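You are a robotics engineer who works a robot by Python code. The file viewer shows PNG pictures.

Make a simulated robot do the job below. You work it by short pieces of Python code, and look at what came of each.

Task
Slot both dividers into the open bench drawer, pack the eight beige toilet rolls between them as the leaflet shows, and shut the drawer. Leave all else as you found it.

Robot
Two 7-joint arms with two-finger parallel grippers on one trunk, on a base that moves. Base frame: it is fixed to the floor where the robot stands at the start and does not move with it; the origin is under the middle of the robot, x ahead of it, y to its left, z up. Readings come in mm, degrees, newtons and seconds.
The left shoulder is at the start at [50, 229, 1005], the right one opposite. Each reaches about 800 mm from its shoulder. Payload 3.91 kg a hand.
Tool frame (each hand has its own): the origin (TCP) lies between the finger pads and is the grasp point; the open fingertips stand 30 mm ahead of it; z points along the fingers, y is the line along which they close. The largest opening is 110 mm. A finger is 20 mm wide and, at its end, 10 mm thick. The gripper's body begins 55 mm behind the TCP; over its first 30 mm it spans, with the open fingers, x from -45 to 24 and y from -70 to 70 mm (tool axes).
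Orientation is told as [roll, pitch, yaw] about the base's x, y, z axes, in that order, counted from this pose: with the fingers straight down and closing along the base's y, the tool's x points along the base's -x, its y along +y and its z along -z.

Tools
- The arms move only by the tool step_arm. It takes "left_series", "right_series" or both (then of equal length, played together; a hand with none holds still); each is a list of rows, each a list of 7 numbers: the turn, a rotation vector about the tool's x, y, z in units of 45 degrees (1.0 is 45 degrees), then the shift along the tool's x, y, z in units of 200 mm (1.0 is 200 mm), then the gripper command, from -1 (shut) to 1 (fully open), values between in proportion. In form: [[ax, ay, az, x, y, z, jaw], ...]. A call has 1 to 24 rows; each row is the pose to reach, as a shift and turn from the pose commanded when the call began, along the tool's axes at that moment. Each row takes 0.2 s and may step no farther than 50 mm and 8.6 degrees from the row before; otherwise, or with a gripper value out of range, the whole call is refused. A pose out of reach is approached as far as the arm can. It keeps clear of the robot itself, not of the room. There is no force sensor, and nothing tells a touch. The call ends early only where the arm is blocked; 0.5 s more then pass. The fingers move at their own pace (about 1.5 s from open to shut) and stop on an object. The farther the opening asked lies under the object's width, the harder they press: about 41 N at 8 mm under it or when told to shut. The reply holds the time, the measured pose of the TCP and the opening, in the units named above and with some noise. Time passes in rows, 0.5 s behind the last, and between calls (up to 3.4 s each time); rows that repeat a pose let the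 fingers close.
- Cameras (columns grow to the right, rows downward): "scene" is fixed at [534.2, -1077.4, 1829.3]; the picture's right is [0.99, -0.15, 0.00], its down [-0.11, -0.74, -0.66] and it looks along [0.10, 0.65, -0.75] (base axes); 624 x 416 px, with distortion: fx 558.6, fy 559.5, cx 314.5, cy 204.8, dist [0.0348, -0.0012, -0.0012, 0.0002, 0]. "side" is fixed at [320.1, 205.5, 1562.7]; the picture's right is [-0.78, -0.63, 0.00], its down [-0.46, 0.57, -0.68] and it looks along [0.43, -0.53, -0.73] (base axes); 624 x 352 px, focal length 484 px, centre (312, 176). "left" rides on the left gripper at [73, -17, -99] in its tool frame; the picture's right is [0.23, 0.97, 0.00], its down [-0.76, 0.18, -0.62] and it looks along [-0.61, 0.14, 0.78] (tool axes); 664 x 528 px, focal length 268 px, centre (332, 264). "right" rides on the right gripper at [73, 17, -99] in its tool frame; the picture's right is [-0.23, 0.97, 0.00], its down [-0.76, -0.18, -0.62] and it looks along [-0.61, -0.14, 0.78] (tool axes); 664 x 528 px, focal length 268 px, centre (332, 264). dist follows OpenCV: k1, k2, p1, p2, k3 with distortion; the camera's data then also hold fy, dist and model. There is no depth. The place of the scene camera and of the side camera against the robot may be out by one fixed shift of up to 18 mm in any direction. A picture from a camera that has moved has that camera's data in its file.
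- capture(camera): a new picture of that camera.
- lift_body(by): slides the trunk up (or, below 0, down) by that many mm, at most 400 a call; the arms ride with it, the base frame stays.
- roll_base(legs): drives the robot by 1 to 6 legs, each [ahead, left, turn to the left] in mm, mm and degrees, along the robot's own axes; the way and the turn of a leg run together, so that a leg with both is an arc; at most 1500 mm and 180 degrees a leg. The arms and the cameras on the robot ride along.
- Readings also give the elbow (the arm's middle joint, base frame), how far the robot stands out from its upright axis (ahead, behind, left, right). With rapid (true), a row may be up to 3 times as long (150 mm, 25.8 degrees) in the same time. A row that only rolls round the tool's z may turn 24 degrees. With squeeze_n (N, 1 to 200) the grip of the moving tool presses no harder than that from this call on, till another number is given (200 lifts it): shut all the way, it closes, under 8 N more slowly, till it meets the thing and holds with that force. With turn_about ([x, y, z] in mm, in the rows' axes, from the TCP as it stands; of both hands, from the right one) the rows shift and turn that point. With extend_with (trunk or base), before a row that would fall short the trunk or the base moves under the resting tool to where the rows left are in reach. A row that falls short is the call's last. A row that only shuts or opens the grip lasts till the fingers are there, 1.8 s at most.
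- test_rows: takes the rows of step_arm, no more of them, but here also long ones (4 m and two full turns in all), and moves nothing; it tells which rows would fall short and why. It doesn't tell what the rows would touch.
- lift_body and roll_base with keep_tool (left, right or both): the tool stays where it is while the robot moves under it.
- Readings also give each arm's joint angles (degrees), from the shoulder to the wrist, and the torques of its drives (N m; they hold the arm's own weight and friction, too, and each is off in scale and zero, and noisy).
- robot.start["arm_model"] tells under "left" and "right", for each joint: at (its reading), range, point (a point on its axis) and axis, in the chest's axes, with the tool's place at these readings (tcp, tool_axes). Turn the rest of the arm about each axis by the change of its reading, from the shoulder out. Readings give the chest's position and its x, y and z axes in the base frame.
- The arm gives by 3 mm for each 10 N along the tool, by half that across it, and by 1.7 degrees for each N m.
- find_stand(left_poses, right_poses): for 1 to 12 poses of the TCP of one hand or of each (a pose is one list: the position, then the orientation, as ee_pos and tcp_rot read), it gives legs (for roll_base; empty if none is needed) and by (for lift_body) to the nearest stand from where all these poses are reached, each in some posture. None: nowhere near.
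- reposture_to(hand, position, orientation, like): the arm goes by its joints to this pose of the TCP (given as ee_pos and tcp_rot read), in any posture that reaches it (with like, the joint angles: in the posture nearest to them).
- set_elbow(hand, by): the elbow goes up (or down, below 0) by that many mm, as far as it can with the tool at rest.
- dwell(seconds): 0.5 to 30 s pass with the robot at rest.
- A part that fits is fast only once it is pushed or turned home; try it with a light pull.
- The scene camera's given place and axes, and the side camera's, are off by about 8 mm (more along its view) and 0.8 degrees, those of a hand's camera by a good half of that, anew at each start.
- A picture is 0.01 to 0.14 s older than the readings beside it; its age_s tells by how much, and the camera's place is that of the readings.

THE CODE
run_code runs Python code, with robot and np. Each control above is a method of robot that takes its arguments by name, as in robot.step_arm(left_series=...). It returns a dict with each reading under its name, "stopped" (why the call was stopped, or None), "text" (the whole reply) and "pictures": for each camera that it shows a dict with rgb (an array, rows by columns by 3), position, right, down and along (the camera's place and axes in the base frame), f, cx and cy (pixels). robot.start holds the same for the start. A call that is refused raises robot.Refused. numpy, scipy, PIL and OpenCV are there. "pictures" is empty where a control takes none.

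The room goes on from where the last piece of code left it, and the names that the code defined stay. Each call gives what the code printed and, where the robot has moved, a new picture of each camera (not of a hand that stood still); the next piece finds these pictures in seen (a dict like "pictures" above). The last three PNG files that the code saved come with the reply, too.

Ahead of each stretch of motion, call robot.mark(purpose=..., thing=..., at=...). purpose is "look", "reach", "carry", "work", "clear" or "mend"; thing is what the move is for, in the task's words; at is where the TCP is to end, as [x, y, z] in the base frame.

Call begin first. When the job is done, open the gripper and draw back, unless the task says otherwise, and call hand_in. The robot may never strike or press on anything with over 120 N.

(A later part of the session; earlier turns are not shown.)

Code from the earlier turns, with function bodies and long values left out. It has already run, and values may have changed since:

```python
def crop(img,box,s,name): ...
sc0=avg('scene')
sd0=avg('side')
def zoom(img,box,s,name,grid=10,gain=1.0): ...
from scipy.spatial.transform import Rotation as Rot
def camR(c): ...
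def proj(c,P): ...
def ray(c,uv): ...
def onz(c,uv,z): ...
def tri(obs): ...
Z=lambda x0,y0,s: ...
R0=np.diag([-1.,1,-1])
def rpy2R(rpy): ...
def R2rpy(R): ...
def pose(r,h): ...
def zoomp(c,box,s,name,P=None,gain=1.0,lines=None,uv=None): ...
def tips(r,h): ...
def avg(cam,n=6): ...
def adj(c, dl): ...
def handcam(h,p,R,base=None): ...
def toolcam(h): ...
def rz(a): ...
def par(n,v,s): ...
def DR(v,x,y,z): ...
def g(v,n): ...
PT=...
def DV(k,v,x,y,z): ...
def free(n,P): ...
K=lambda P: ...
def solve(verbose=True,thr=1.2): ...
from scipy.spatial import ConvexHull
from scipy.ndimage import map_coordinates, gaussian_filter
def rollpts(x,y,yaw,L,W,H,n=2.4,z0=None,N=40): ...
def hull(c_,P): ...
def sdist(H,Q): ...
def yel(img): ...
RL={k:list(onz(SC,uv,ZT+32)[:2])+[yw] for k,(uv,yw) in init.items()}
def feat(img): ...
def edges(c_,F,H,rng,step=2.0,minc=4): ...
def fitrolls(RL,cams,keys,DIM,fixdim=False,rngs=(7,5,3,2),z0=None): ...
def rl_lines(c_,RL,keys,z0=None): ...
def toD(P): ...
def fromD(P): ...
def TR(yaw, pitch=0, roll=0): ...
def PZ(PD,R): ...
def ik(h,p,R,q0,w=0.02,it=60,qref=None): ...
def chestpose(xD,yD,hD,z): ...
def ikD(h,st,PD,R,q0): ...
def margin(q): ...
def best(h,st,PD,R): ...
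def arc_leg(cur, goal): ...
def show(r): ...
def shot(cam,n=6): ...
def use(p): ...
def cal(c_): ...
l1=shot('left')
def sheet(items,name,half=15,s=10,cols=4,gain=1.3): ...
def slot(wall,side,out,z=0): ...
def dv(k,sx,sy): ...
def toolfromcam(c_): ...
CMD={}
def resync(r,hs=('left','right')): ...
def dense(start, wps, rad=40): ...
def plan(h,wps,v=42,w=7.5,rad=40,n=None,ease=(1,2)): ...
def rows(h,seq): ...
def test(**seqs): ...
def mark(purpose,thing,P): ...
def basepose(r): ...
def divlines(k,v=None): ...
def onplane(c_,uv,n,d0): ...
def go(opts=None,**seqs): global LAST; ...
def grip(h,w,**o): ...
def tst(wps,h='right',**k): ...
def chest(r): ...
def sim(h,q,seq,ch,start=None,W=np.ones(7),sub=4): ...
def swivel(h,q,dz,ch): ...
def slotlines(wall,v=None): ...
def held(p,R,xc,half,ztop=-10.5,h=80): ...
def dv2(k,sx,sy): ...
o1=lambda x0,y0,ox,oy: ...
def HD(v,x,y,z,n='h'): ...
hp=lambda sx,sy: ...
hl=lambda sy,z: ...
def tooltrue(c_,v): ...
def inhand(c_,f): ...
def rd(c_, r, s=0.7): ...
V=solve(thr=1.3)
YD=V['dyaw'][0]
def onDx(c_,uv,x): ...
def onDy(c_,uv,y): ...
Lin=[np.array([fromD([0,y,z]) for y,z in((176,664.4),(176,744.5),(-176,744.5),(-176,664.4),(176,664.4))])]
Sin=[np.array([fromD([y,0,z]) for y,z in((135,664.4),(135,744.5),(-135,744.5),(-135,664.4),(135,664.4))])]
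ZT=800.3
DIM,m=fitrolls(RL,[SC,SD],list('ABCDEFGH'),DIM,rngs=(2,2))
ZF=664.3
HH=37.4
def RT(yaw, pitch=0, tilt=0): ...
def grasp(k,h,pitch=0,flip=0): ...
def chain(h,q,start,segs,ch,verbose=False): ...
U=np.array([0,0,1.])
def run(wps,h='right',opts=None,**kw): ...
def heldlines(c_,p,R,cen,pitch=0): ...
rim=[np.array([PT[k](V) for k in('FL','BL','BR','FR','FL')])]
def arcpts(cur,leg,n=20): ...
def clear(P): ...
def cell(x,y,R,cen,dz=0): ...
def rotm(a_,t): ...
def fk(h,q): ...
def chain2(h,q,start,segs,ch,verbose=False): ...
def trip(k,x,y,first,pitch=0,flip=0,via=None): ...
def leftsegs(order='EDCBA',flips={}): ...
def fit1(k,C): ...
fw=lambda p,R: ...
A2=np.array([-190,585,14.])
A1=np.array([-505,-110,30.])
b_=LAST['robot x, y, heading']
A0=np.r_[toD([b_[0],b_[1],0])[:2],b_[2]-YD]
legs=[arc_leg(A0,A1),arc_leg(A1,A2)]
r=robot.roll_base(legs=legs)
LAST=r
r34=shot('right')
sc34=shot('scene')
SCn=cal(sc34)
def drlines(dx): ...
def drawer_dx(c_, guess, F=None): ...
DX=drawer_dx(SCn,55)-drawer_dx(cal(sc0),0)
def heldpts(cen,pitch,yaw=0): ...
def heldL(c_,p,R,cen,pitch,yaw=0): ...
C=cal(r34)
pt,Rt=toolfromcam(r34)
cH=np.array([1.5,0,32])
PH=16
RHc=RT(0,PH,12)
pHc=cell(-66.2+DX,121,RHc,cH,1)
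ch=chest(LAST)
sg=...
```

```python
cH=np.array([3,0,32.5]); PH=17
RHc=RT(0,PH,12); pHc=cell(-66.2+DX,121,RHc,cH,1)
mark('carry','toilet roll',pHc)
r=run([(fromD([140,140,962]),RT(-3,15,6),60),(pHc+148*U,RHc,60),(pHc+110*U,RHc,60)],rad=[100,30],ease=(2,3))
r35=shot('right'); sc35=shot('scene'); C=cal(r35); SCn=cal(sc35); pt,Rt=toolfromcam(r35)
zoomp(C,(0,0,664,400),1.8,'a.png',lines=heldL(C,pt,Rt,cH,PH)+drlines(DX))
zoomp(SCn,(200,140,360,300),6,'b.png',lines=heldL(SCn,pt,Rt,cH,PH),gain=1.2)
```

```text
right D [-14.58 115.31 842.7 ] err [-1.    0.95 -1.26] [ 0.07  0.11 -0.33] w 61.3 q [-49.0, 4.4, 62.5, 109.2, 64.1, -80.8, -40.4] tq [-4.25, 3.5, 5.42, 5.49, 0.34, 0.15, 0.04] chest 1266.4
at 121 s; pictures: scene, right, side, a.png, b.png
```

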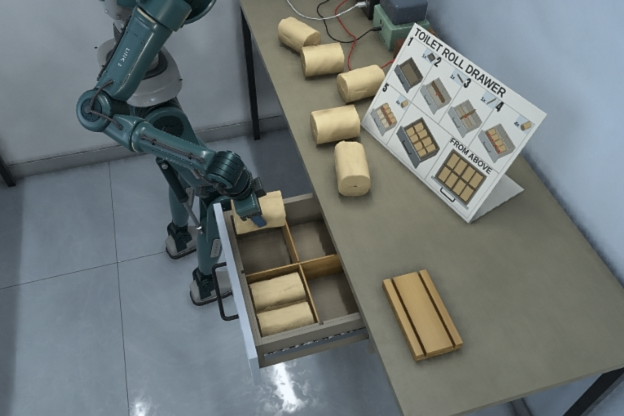

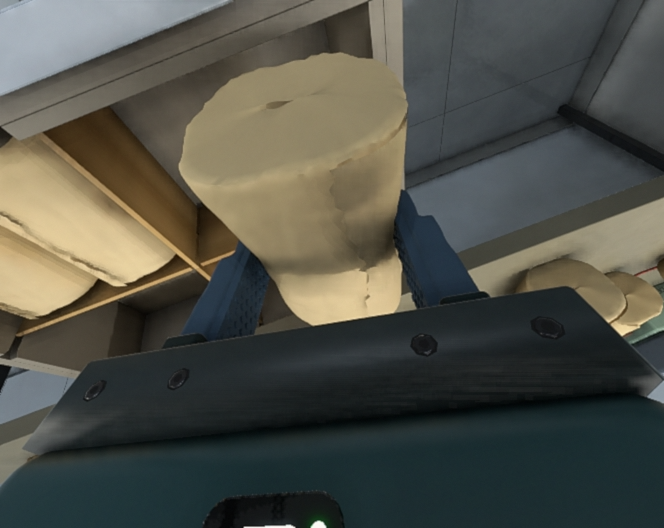

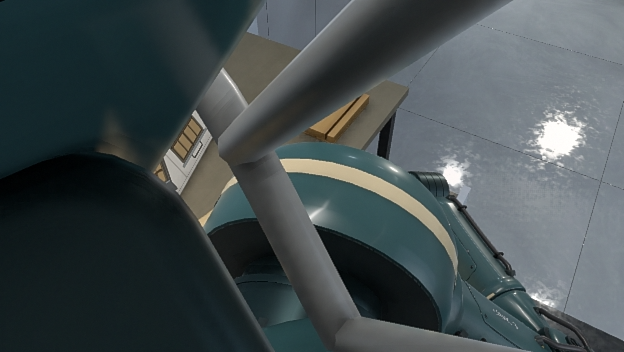

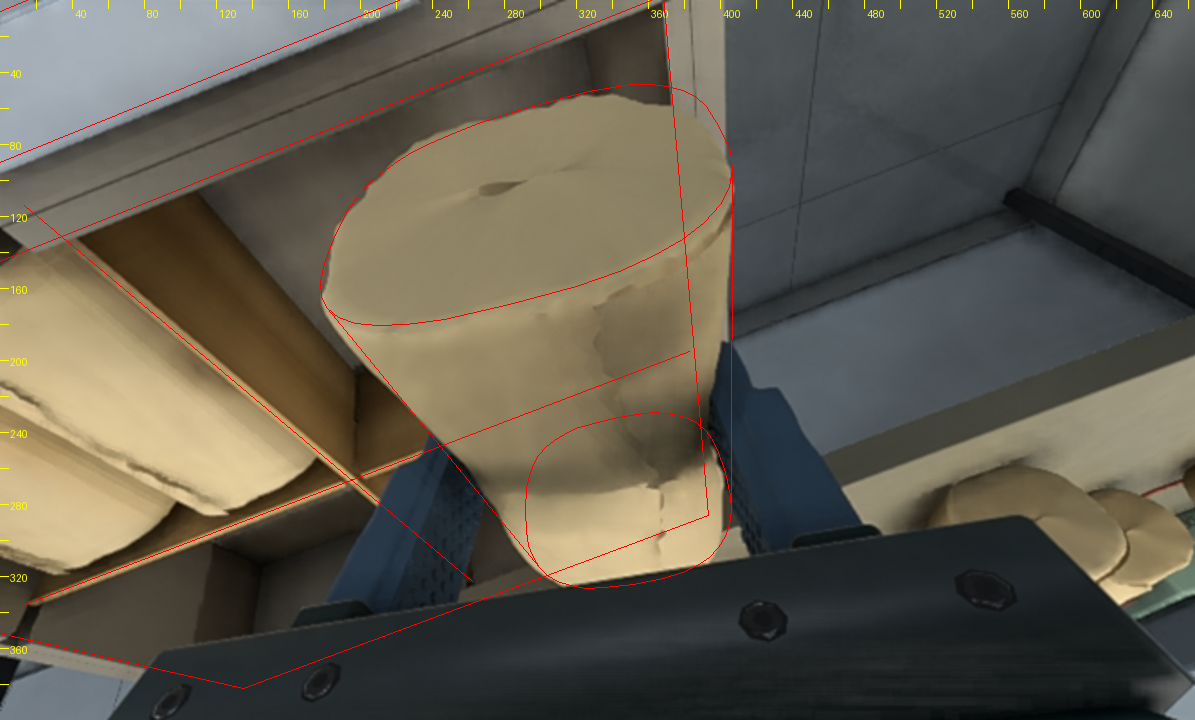

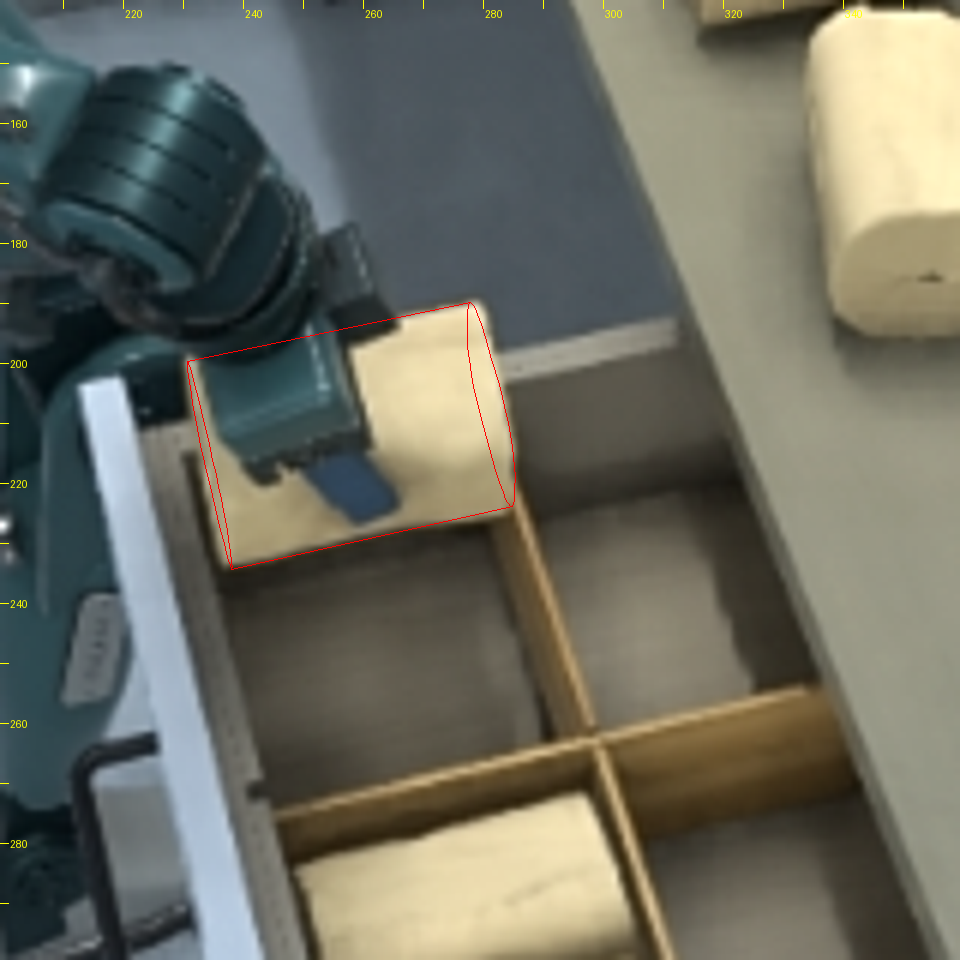

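```python
pHc=pHc+rz(YD)@[0.5,-1,0.5]
r=run([(pHc,RHc,60)],v=28,ease=(1,3))
r36=shot('right',2)
mark('clear','toilet roll',pHc-95*RHc[:,2])
r=grip('right',78)
r=run([(pHc-95*RHc[:,2],RHc,78)],v=30,ease=(2,1))
r37=shot('right'); sc37=shot('scene'); C=cal(r37)
IN={'H':np.r_[fromD([-66.2+DX,130,0])[:2],YD]}
zoomp(C,(0,0,664,400),1.8,'a.png',lines=rl_lines(C,IN,'H',z0=ZF)+drlines(DX))
print(drawer_dx(cal(sc37),DX))
```

```text
right D [-13.46 116.17 734.3 ] err [-0.38  2.82 -0.16] [ 0.07  0.11 -0.33] w 61.3 q [-40.8, 5.5, 54.8, 89.1, 59.4, -68.5, -51.2] tq [-3.8, 3.43, 4.55, 5.35, 0.32, 0.07, -0.03] chest 1266.4
right D [-13.34 116.36 734.1 ] err [-0.26  3.   -0.36] [ 0.07  0.11 -0.33] w 78.3 q [-40.8, 5.5, 54.8, 89.0, 59.4, -68.5, -51.2] tq [-4.16, 3.88, 4.94, 5.63, 0.33, 0.04, 0.01] chest 1266.4
right D [-41.88  96.27 824.8 ] err [-1.02  1.8   1.48] [ 0.07  0.11 -0.33] w 78.3 q [-50.2, 4.5, 63.1, 102.4, 66.5, -77.9, -47.3] tq [-5.16, 3.38, 5.7, 4.6, 0.41, 0.01, -0.03] chest 1267.0
58.5
at 125 s; pictures: scene, right, side, a.png
```

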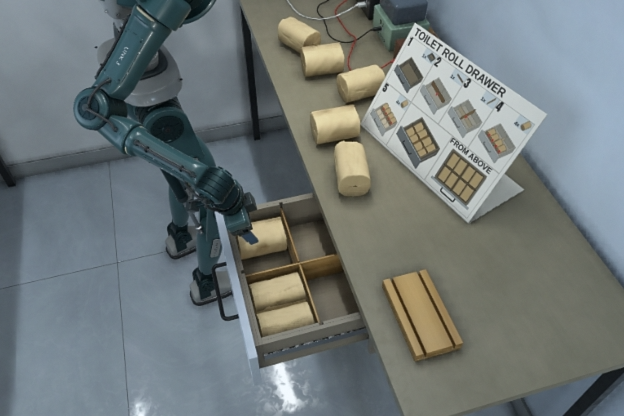

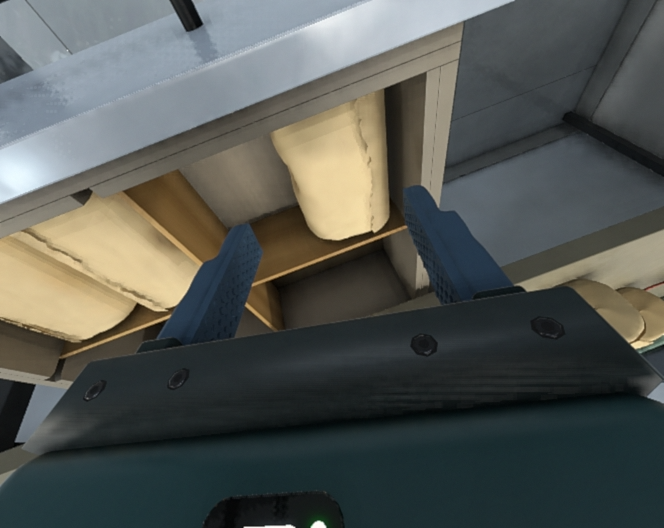

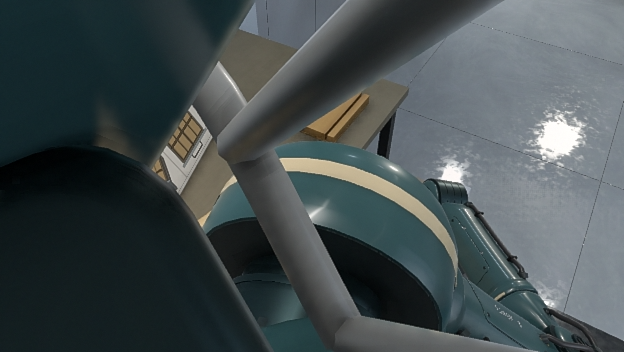

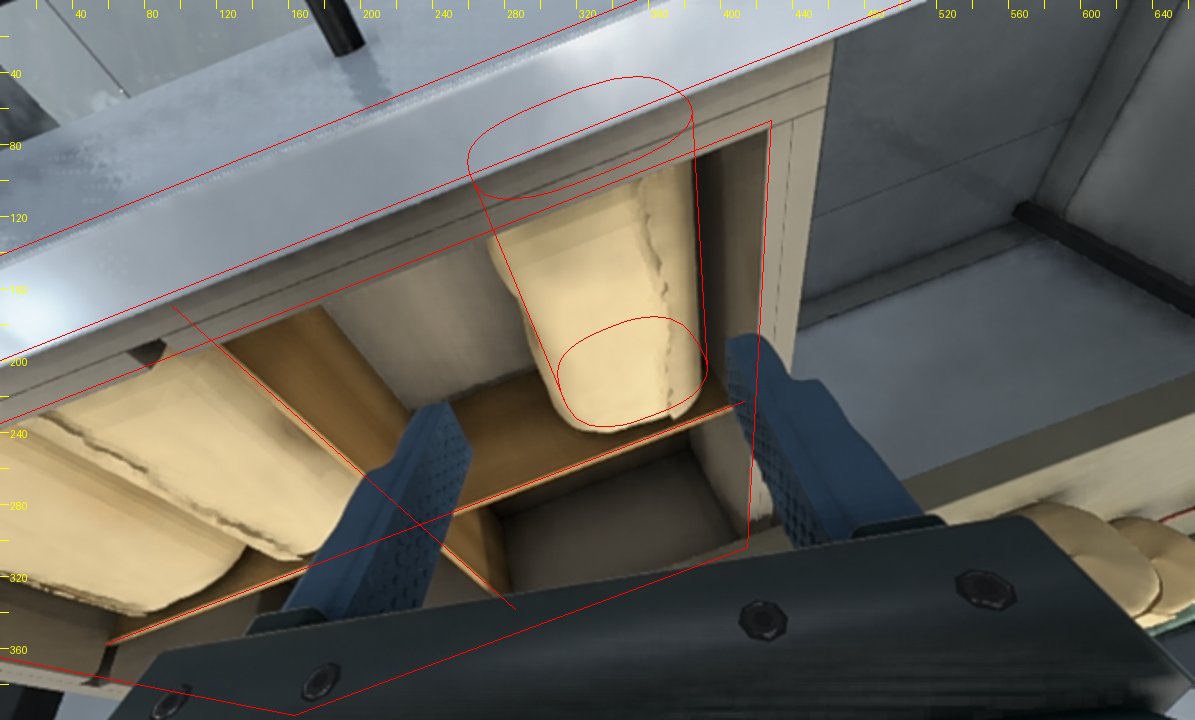

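```python
def trim(c_,gain=.8):
    p,R=toolfromcam(c_); pm,Rm=pose(LAST,'right'); e_=(p+pm)/2-CMD['right'][0]
    print('mean err',rz(-YD)@e_); CMD['right']=(CMD['right'][0]+gain*e_,CMD['right'][1])
trim(r37)
pE,RE,cE=grasp('E',19.5)
mark('reach','toilet roll',pE)
r=run([(fromD([70,75,915]),RT(30,8,5),88),(np.r_[pE[:2],935],RE,94),(pE,RE,94)],rad=[100,25],ease=(1,3))
r38=shot('right'); C=cal(r38)
T_=fit1('E',C); pt,Rt=toolfromcam(r38); print('centre in tool',Rt.T@(np.r_[T_['E'][:2],ZT+HH]-pt),cE); print(toD(pt))
zoomp(C,(0,0,664,400),1.8,'a.png',lines=rl_lines(C,T_,'E')+rl_lines(C,RL,'D'))
```

```text
mean err [-0.78  1.42  1.52]
right D [241.84 174.5  886.5 ] err [-0.27  0.63 -0.7 ] [0.12 0.08 0.09] w 93.8 q [-20.9, 60.6, 11.1, 99.5, 60.9, -83.4, -61.6] tq [3.23, 8.41, 6.89, 3.09, 0.07, 0.03, -0.07] chest 1266.2
E shift [ 1.45 -1.12] yaw -0.6 med 1.0
centre in tool [ 1.2  -1.67 48.4 ] [ 0.   0.  49.5]
[242.05 174.16 886.1 ]
at 129 s; pictures: scene, right, side, a.png
```

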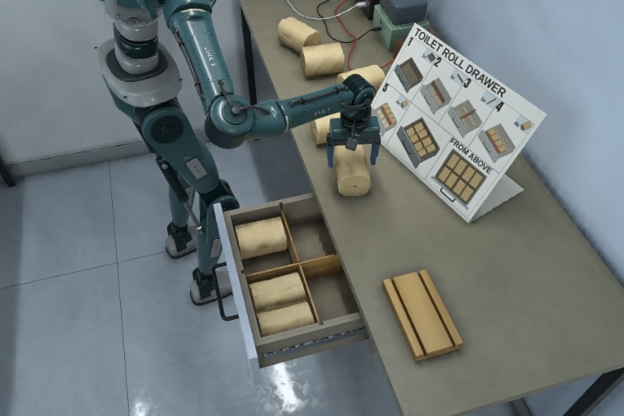

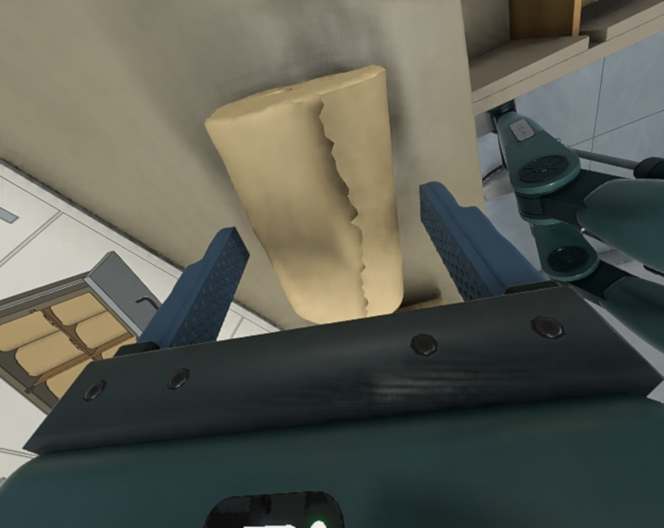

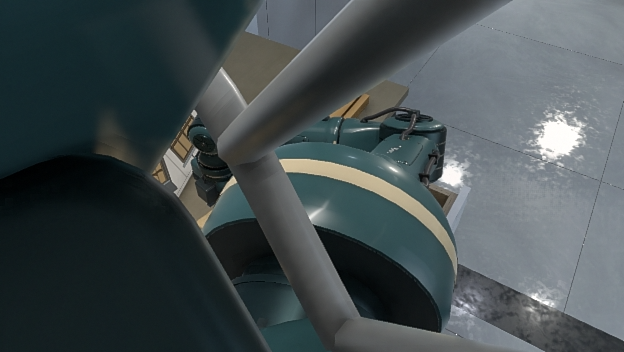

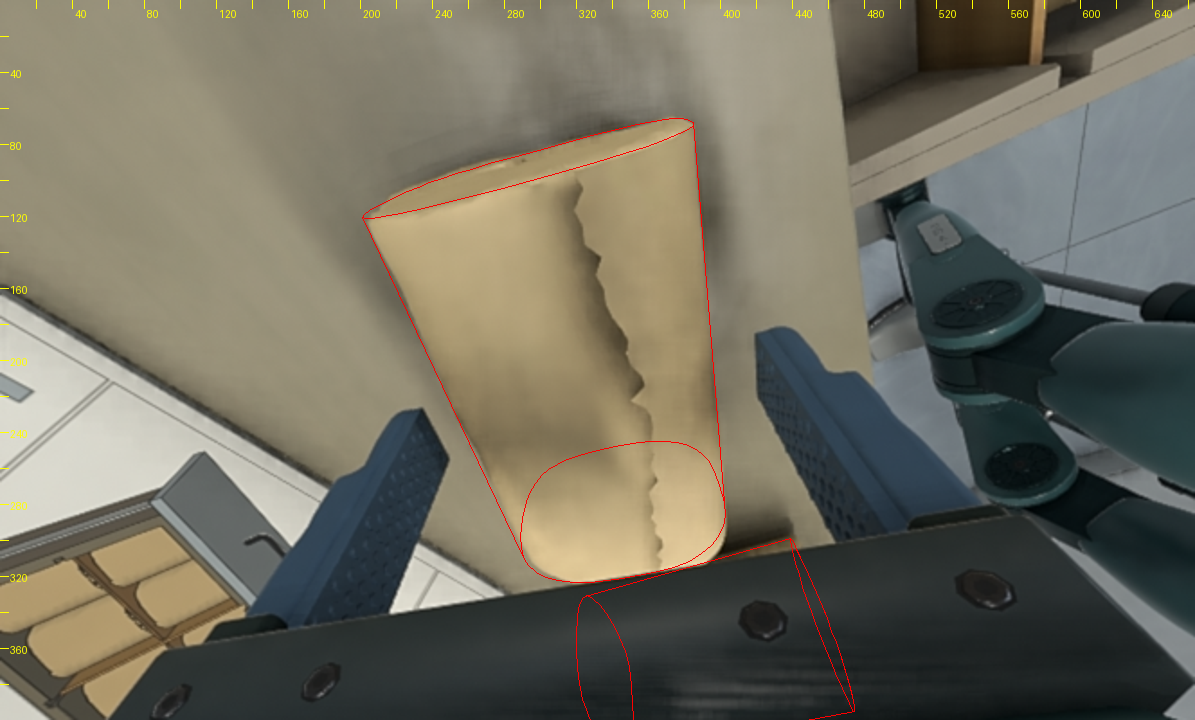

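```python
r=grip('right',55,squeeze_n=8)
cE=np.array([1.2,0,49.5]); DX=59.3
Rc=RT(0.5); pc=cell(-66.2+DX,47.5,Rc,cE,1)
mark('carry','toilet roll',pc)
r=run([(pE+38*U,RE,55),(fromD([100,85,922]),RT(30),55),(pc+140*U,Rc,55),(pc+108*U,Rc,55)],v=36,rad=[20,100,25],ease=(2,3))
r39=shot('right'); sc39=shot('scene'); C=cal(r39); SCn=cal(sc39); pt,Rt=toolfromcam(r39); trim(r39)
zoomp(C,(0,0,664,400),1.8,'a.png',lines=heldL(C,pt,Rt,cE,0)+drlines(DX))
zoomp(SCn,(200,160,360,320),6,'b.png',lines=heldL(SCn,pt,Rt,cE,0),gain=1.2)
```

```text
right D [241.9  174.19 886.2 ] err [-0.21  0.31 -1.  ] [0.   0.   0.09] w 54.6 q [-20.9, 60.6, 11.1, 99.5, 60.8, -83.3, -61.6] tq [3.83, 7.81, 7.04, 3.45, -0.04, -0.04, -0.05] chest 1266.2
right D [ -5.62  48.06 858.8 ] err [ 0.08  0.55 -1.4 ] [0.1  0.1  0.11] w 55.8 q [-51.6, 20.1, 58.3, 105.6, 51.3, -86.3, -29.2] tq [-3.58, 4.21, 6.42, 4.73, -0.15, 0.08, -0.05] chest 1266.2
mean err [-0.3  -0.36 -0.79]
at 136 s; pictures: scene, right, side, a.png, b.png
```

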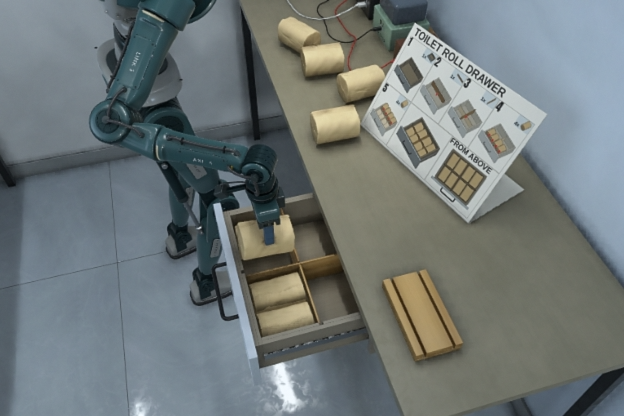

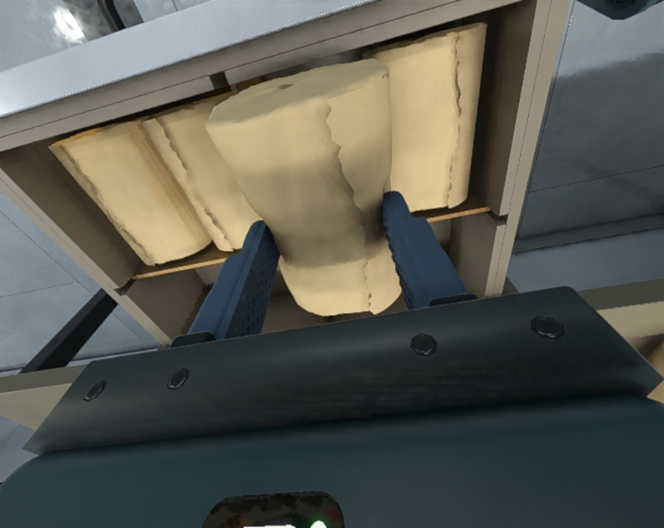

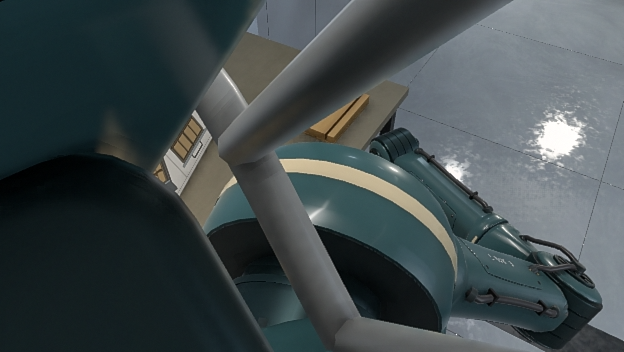

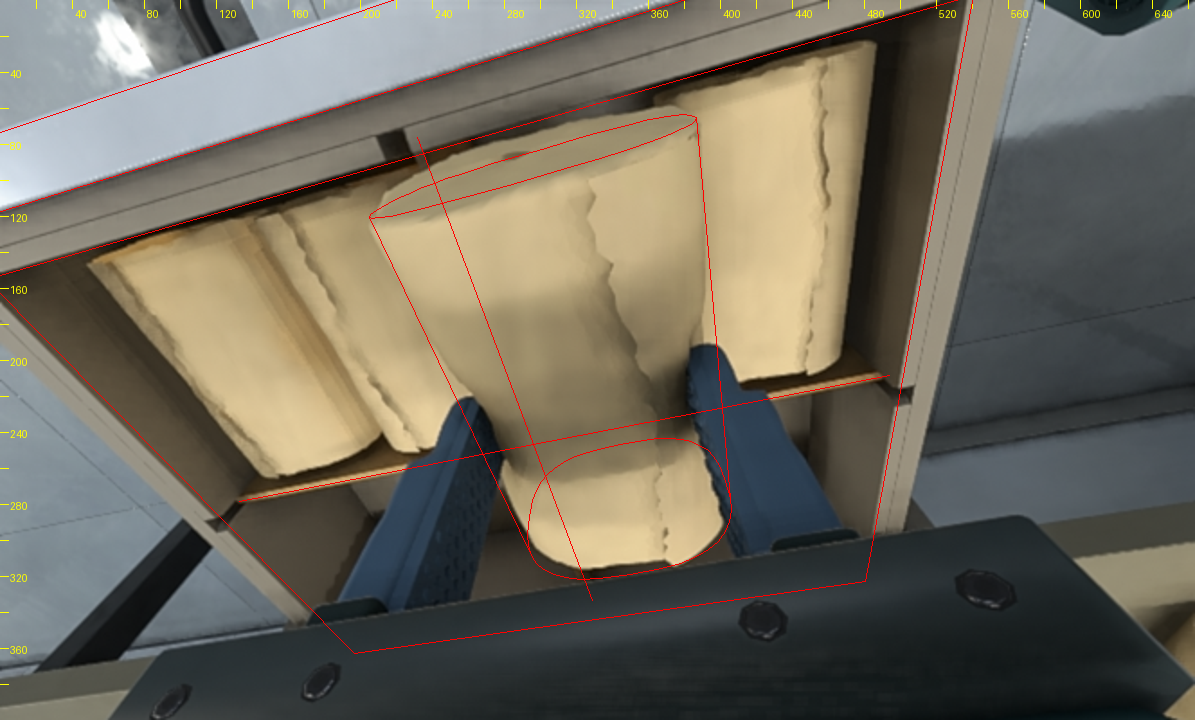

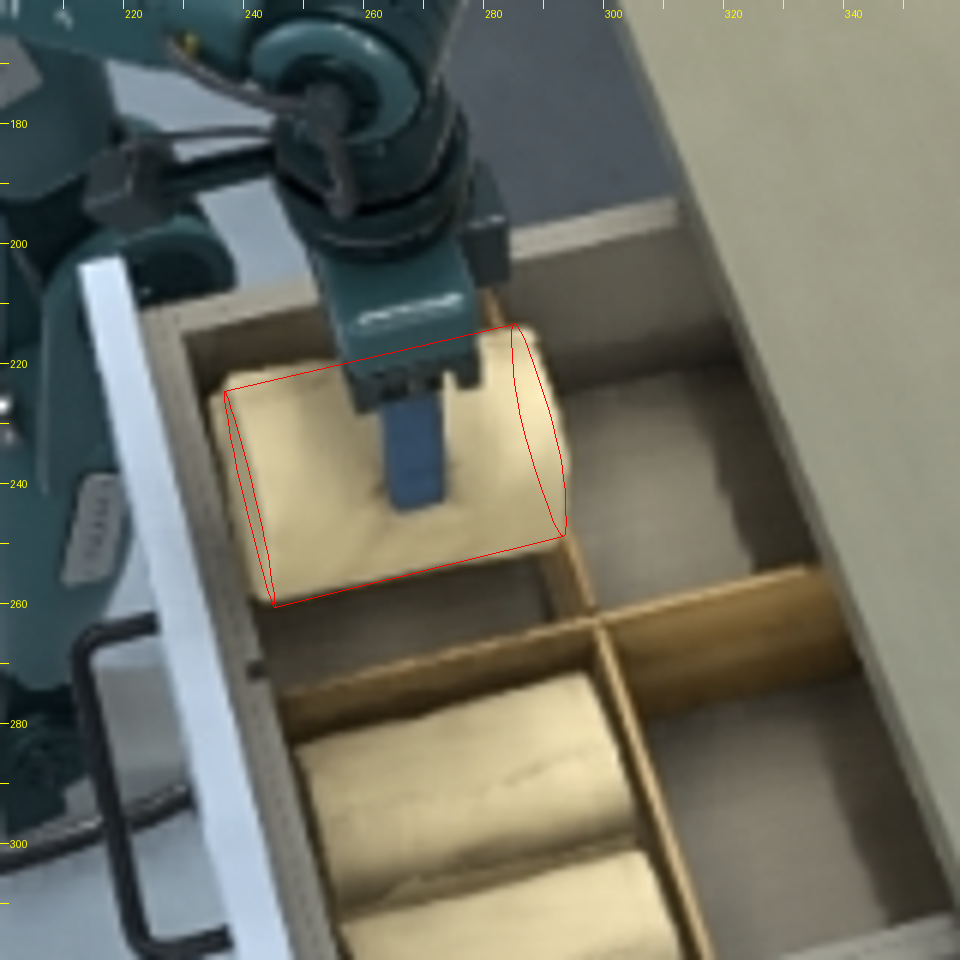

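```python
cE=np.array([3.0,0,50]); Rc=RT(0.5,3.5); pc=cell(-66.2+DX,47,Rc,cE,1); pe=pc+rz(YD)@[0,2.3,0]
r=run([(pc+98*U,Rc,55),(pc+12*U,Rc,55),(pe,Rc,55)],v=26,w=2,rad=0,ease=(0,3))
r40=shot('right',2)
print('cam',toD(toolfromcam(r40)[0]),'div edge',)
```

```text
right D [ -6.39  50.77 752.6 ] err [ 0.57  1.47 -0.19] [0.1  0.1  0.02] w 55.2 q [-43.5, 17.3, 49.4, 88.9, 46.2, -70.1, -37.0] tq [-3.86, 4.36, 5.24, 5.42, -0.01, 0.0, 0.02] chest 1266.3
cam [ -7.08  49.73 753.54] div edge
at 138 s; pictures: scene, right, side
```

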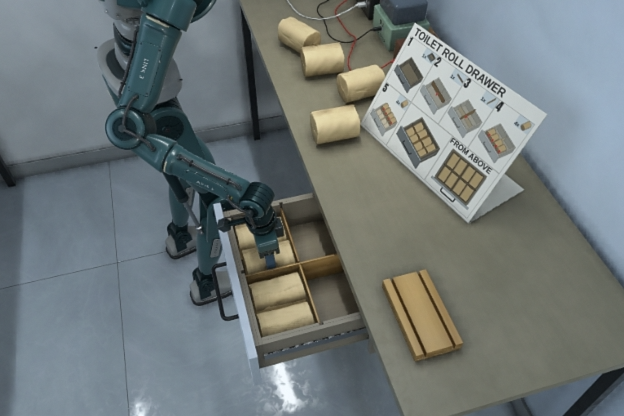

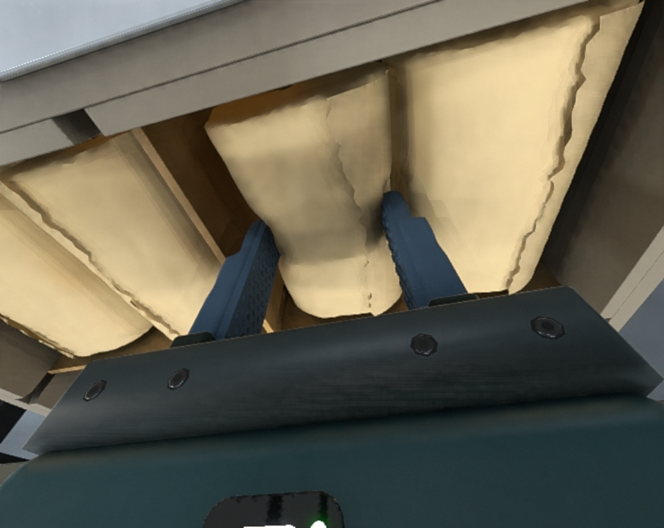

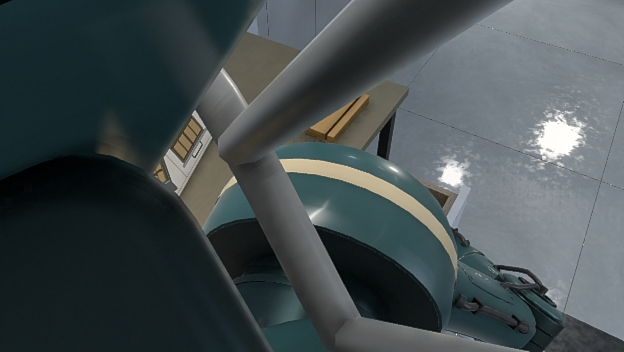

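```python
mark('clear','toilet roll',pe+65*U)
r=grip('right',71)
r=run([(pe+65*U,Rc,71)],v=24,ease=(2,1))
r41=shot('right'); sc41=shot('scene'); C=cal(r41); SCn=cal(sc41)
print('dx',drawer_dx(SCn,DX))
a=Z(180,180,5); e=Z(370,165,6); q3_=Z(0,0,3)
for c_,uv in((cal(sc0),a(48,500)),(cal(sc0),a(78,680)),(cal(sd0),e(668,690)),(cal(sd0),e(563,925)),(cal(l1),q3_(1205,570)),(cal(l1),q3_(1146,755))): print(toD(onz(c_,uv,703.1)))
zoomp(C,(0,0,664,400),1.8,'a.png',lines=drlines(DX))
zoomp(SCn,(200,180,390,390),5,'b.png',lines=drlines(DX),gain=1.2)
```

```text
right D [ -6.5   50.69 752.6 ] err [ 0.46  1.39 -0.19] [0.1  0.2  0.12] w 70.6 q [-43.5, 17.3, 49.4, 89.0, 46.2, -70.1, -37.0] tq [-3.42, 4.88, 5.17, 4.8, 0.1, -0.04, -0.03] chest 1266.2
right D [ -5.72  49.68 816.5 ] err [ 1.24  0.38 -1.29] [0.1  0.2  0.12] w 70.6 q [-48.3, 17.1, 55.4, 100.4, 49.1, -78.9, -33.5] tq [-3.55, 4.15, 5.47, 4.58, -0.02, 0.1, -0.06] chest 1266.5
dx 58.8
[-198.7    54.18  703.1 ]
[-199.37  -45.88  703.1 ]
[-200.44  -49.46  703.1 ]
[-199.48   50.93  703.1 ]
[-199.46  -53.73  703.1 ]
[-199.41   48.35  703.1 ]
at 141 s; pictures: scene, right, side, a.png, b.png
```

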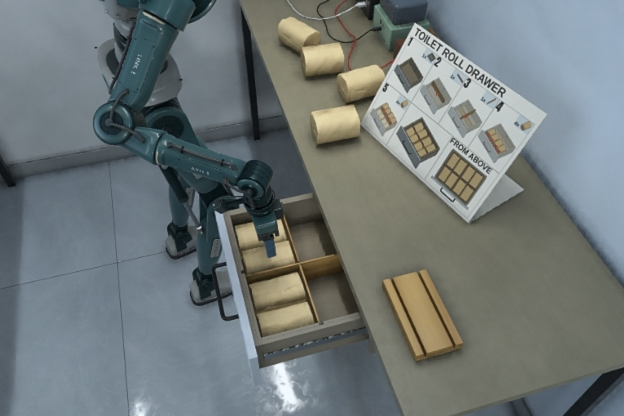

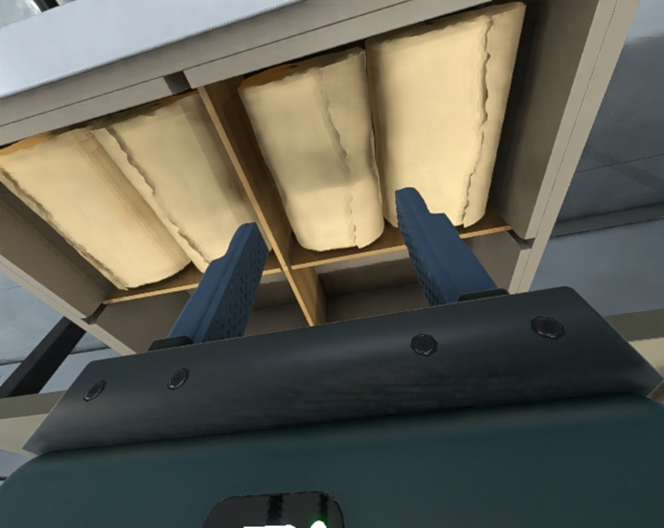

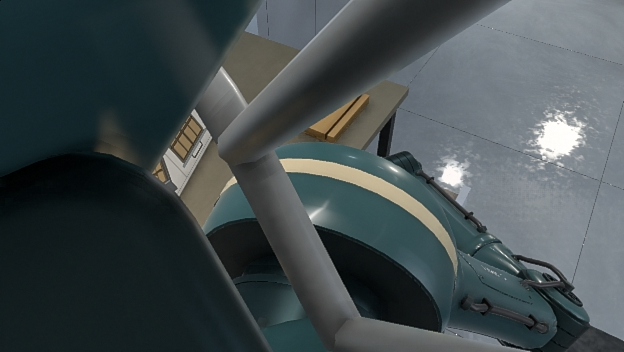

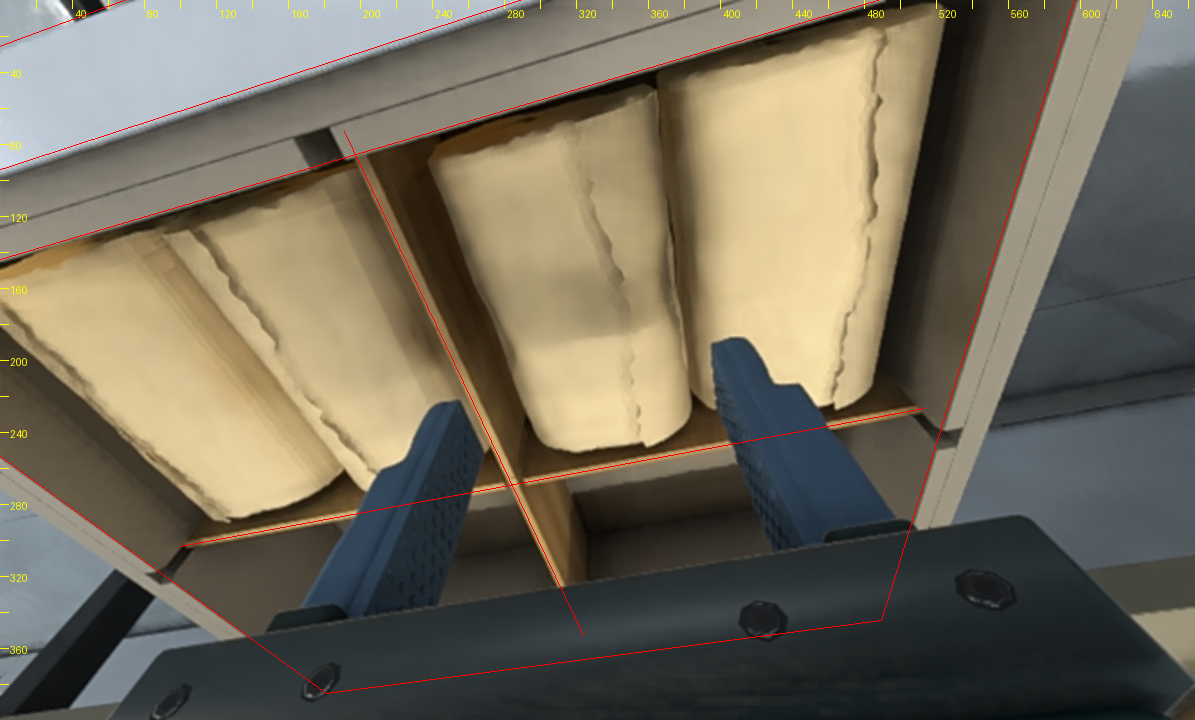

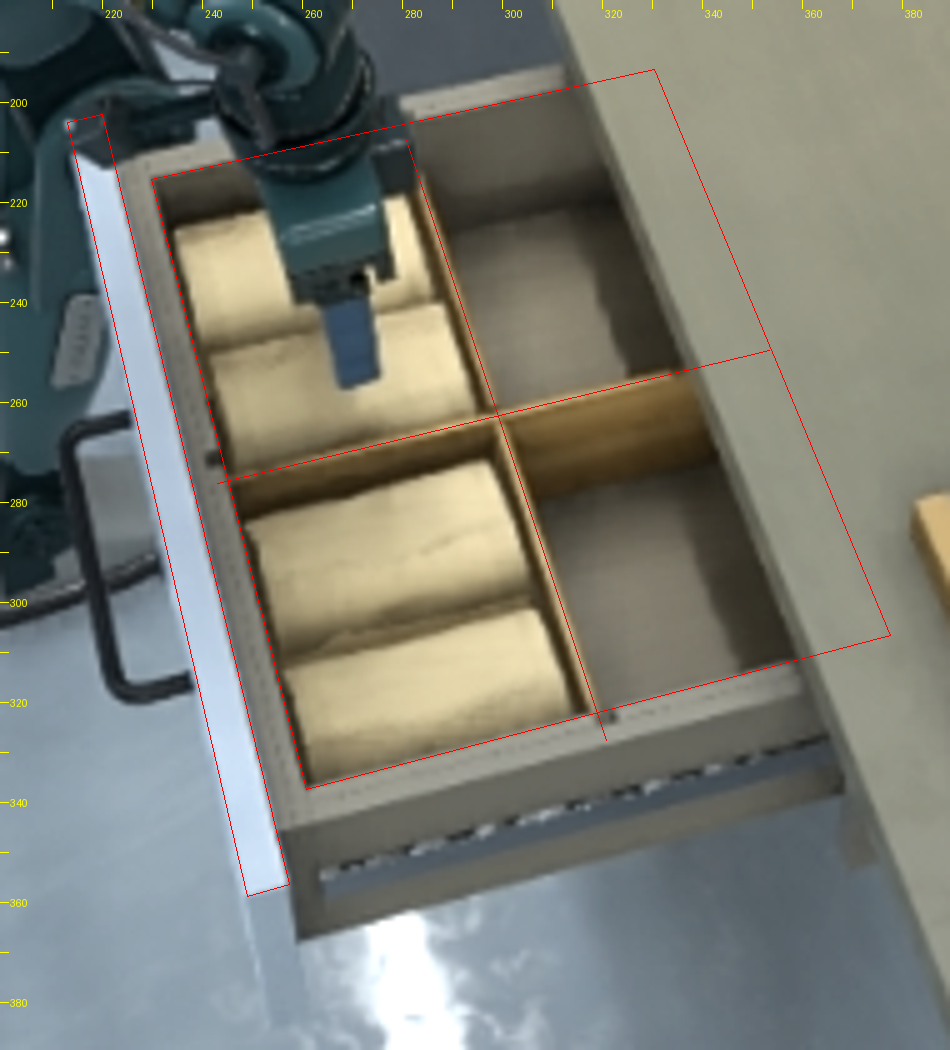

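```python
Rh=RT(-90); ph=fromD([-199.5+59,30,726])
mark('mend','drawer',ph)
r=run([(fromD([-30,46,838]),RT(-18),60),(ph+112*U,Rh,24),(ph,Rh,24)],v=30,w=8,rad=[20,25],ease=(1,3))
r42=shot('right'); C=cal(r42); trim(r42,0)
zoomp(C,(0,0,664,400),1.8,'a.png',lines=[np.array([fromD([-140.5,y,703.1]) for y in(-55,55)])]+drlines(DX),gain=1.3)
```

```text
right D [-140.08   31.24  725.  ] err [ 0.42  1.24 -1.  ] [ 0.2  -0.1  -0.09] w 24.0 q [-35.7, 3.4, 73.6, 79.0, 36.7, -74.5, 23.0] tq [-5.23, 3.79, 4.39, 5.88, -0.08, 0.02, 0.02] chest 1266.5
mean err [ 0.12  0.4  -0.4 ]
at 145 s; pictures: scene, right, side, a.png
```

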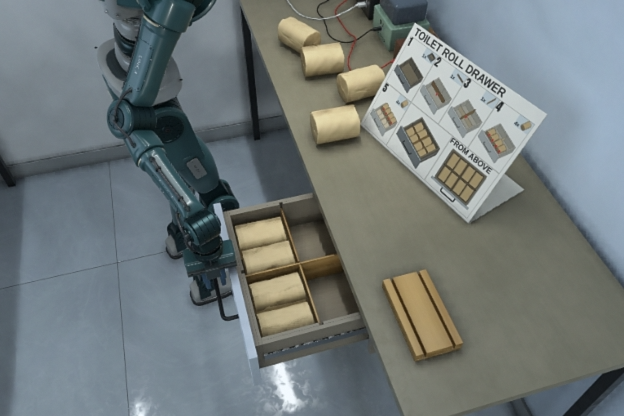

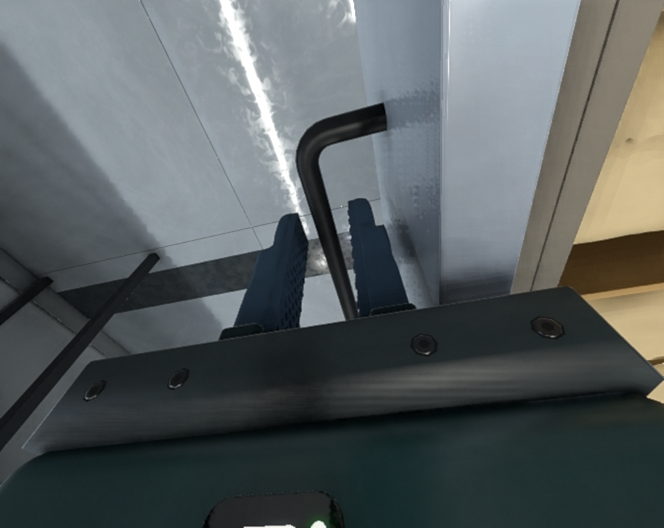

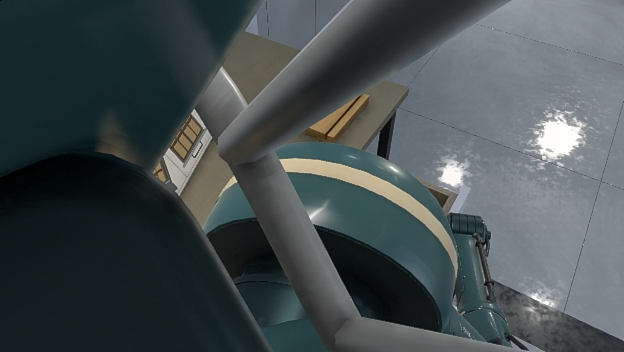

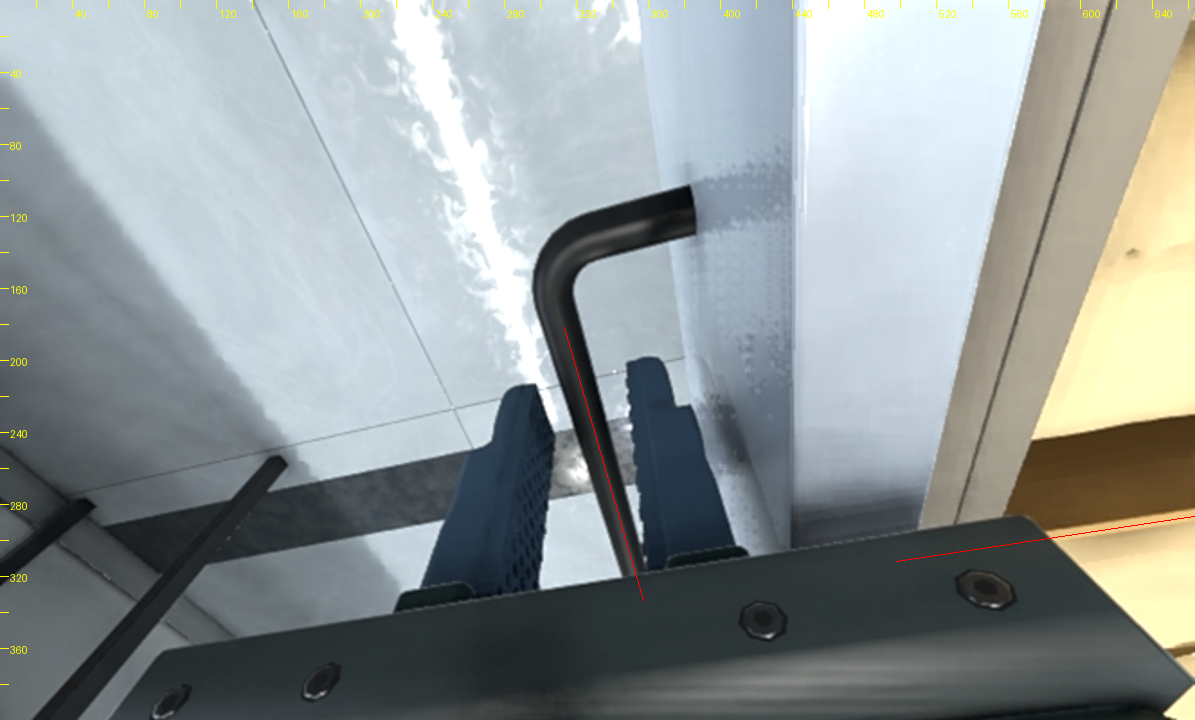

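```python
r=grip('right',0,squeeze_n=25)
ph2=fromD([-199.5+1.5,30,726])
mark('mend','drawer',ph2)
r=run([(ph2,Rh,0)],v=12,ease=(2,3))
sc43=shot('scene'); SCn=cal(sc43); print('dx',drawer_dx(SCn,2)+.25)
ch=chest(LAST)
pD,RD,cD=grasp('D',0)
RDc=RT(0,0,-12); pDc=cell(66.2+2,-121,RDc,cD,1)
sg=[('toD',[(ph2+115*U,Rh,22),(fromD([60,90,900]),RT(-35),80),(fromD([225,240,925]),RT(-5),94),(np.r_[pD[:2],925],RD,94),(pD,RD,94)],dict(rad=[25,100,60,25],w=8,ease=(2,3))),
('D put',[(pD+38*U,RD,62),(fromD([215,110,905]),RT(0,0,-4),62),(pDc+150*U,RDc,62),(pDc+112*U,RDc,62),(pDc,RDc,62)],dict(rad=[20,120,30,0]))]
chain2('right',LAST['right_joint angles'],CMD['right'],sg,ch,True)
```

```text
right D [-139.67   31.29  725.  ] err [ 0.83  1.29 -1.  ] [ 0.3  -0.2   0.11] w 9.8 q [-35.7, 3.4, 73.5, 79.0, 36.8, -74.4, 22.7] tq [-6.44, 3.35, 4.62, 4.95, -0.28, -0.09, -0.13] chest 1266.5
right D [-196.86   30.94  725.  ] err [ 1.14  0.94 -1.  ] [ 0.1  -0.3   0.31] w 9.8 q [-39.9, 1.2, 76.5, 75.7, 41.9, -71.5, 15.4] tq [-7.71, 2.93, 5.03, 2.95, -0.63, -0.34, 0.07] chest 1266.4
dx 1.75
toD 22 err 0.0 mg [ 18.  21.  65.  26. 117.   3. 144.] end [   1.   32.   -3.  107.   33. -104.   27.] elb zmin 1004 [ -17.  222. 1004.] step 8.0
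D put 18 err 0.0 mg [ 22.  56.  91.  32. 115.   7. 125.] end [-21.  44.  37.  39.  46. -54. -47.] elb zmin 1006 [ -82.  142. 1062.] step 10.0
at 148 s; pictures: scene, right, side
```

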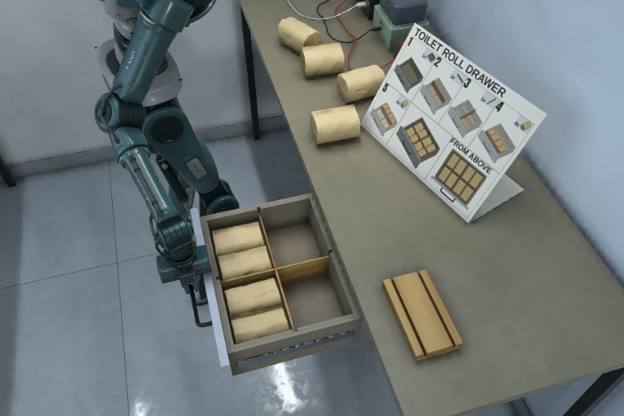

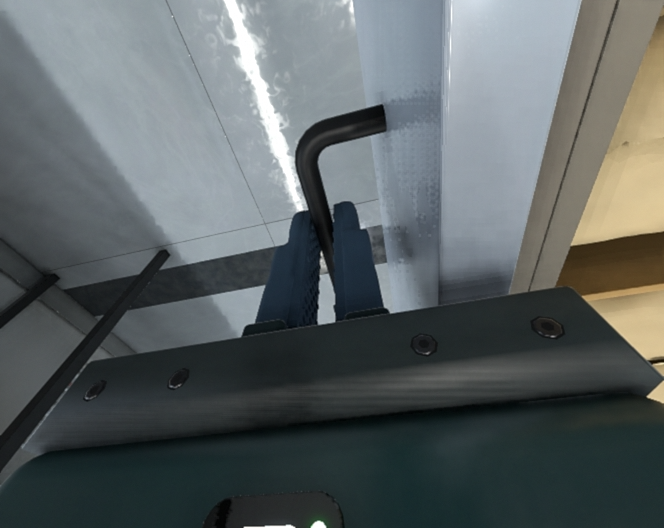

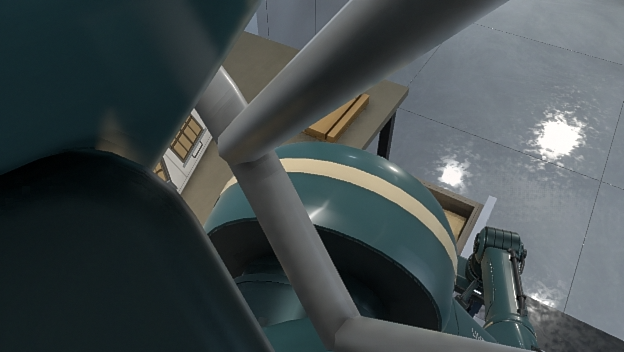

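```python
mark('clear','drawer',ph2+115*U)
r=grip('right',22)
mark('reach','toilet roll',pD)
r=run(sg[0][1],**sg[0][2])
r44=shot('right'); C=cal(r44); sc44=shot('scene'); DX=drawer_dx(cal(sc44),2)+.25; print('dx',DX)
T_=fit1('D',C); pt,Rt=toolfromcam(r44); cD=Rt.T@(np.r_[T_['D'][:2],ZT+HH]-pt); print('centre in tool',cD); print(toD(pt))
zoomp(C,(0,0,664,400),1.8,'a.png',lines=rl_lines(C,T_,'D')+rl_lines(C,RL,'C'))
```

```text
right D [-198.37   30.22  724.5 ] err [-0.37  0.22 -1.5 ] [ 0.3   0.1  -0.18] w 21.9 q [-39.9, 1.3, 76.4, 75.6, 41.4, -71.7, 16.1] tq [-6.31, 3.84, 4.66, 5.31, -0.11, -0.05, 0.01] chest 1266.5
right D [252.84 340.93 867.3 ] err [-0.56 -0.35 -0.4 ] [ 0.2   0.2  -0.02] w 94.3 q [2.9, 44.6, -13.9, 106.9, 44.4, -95.4, 36.8] tq [5.38, 5.18, 5.88, 5.38, -0.02, 0.06, -0.04] chest 1266.6
dx 1.25
D shift [-1.54 -1.71] yaw -0.2 med 0.6
centre in tool [ 0.78 -0.91 29.97]
[252.68 340.36 867.68]
at 153 s; pictures: scene, right, side, a.png
```

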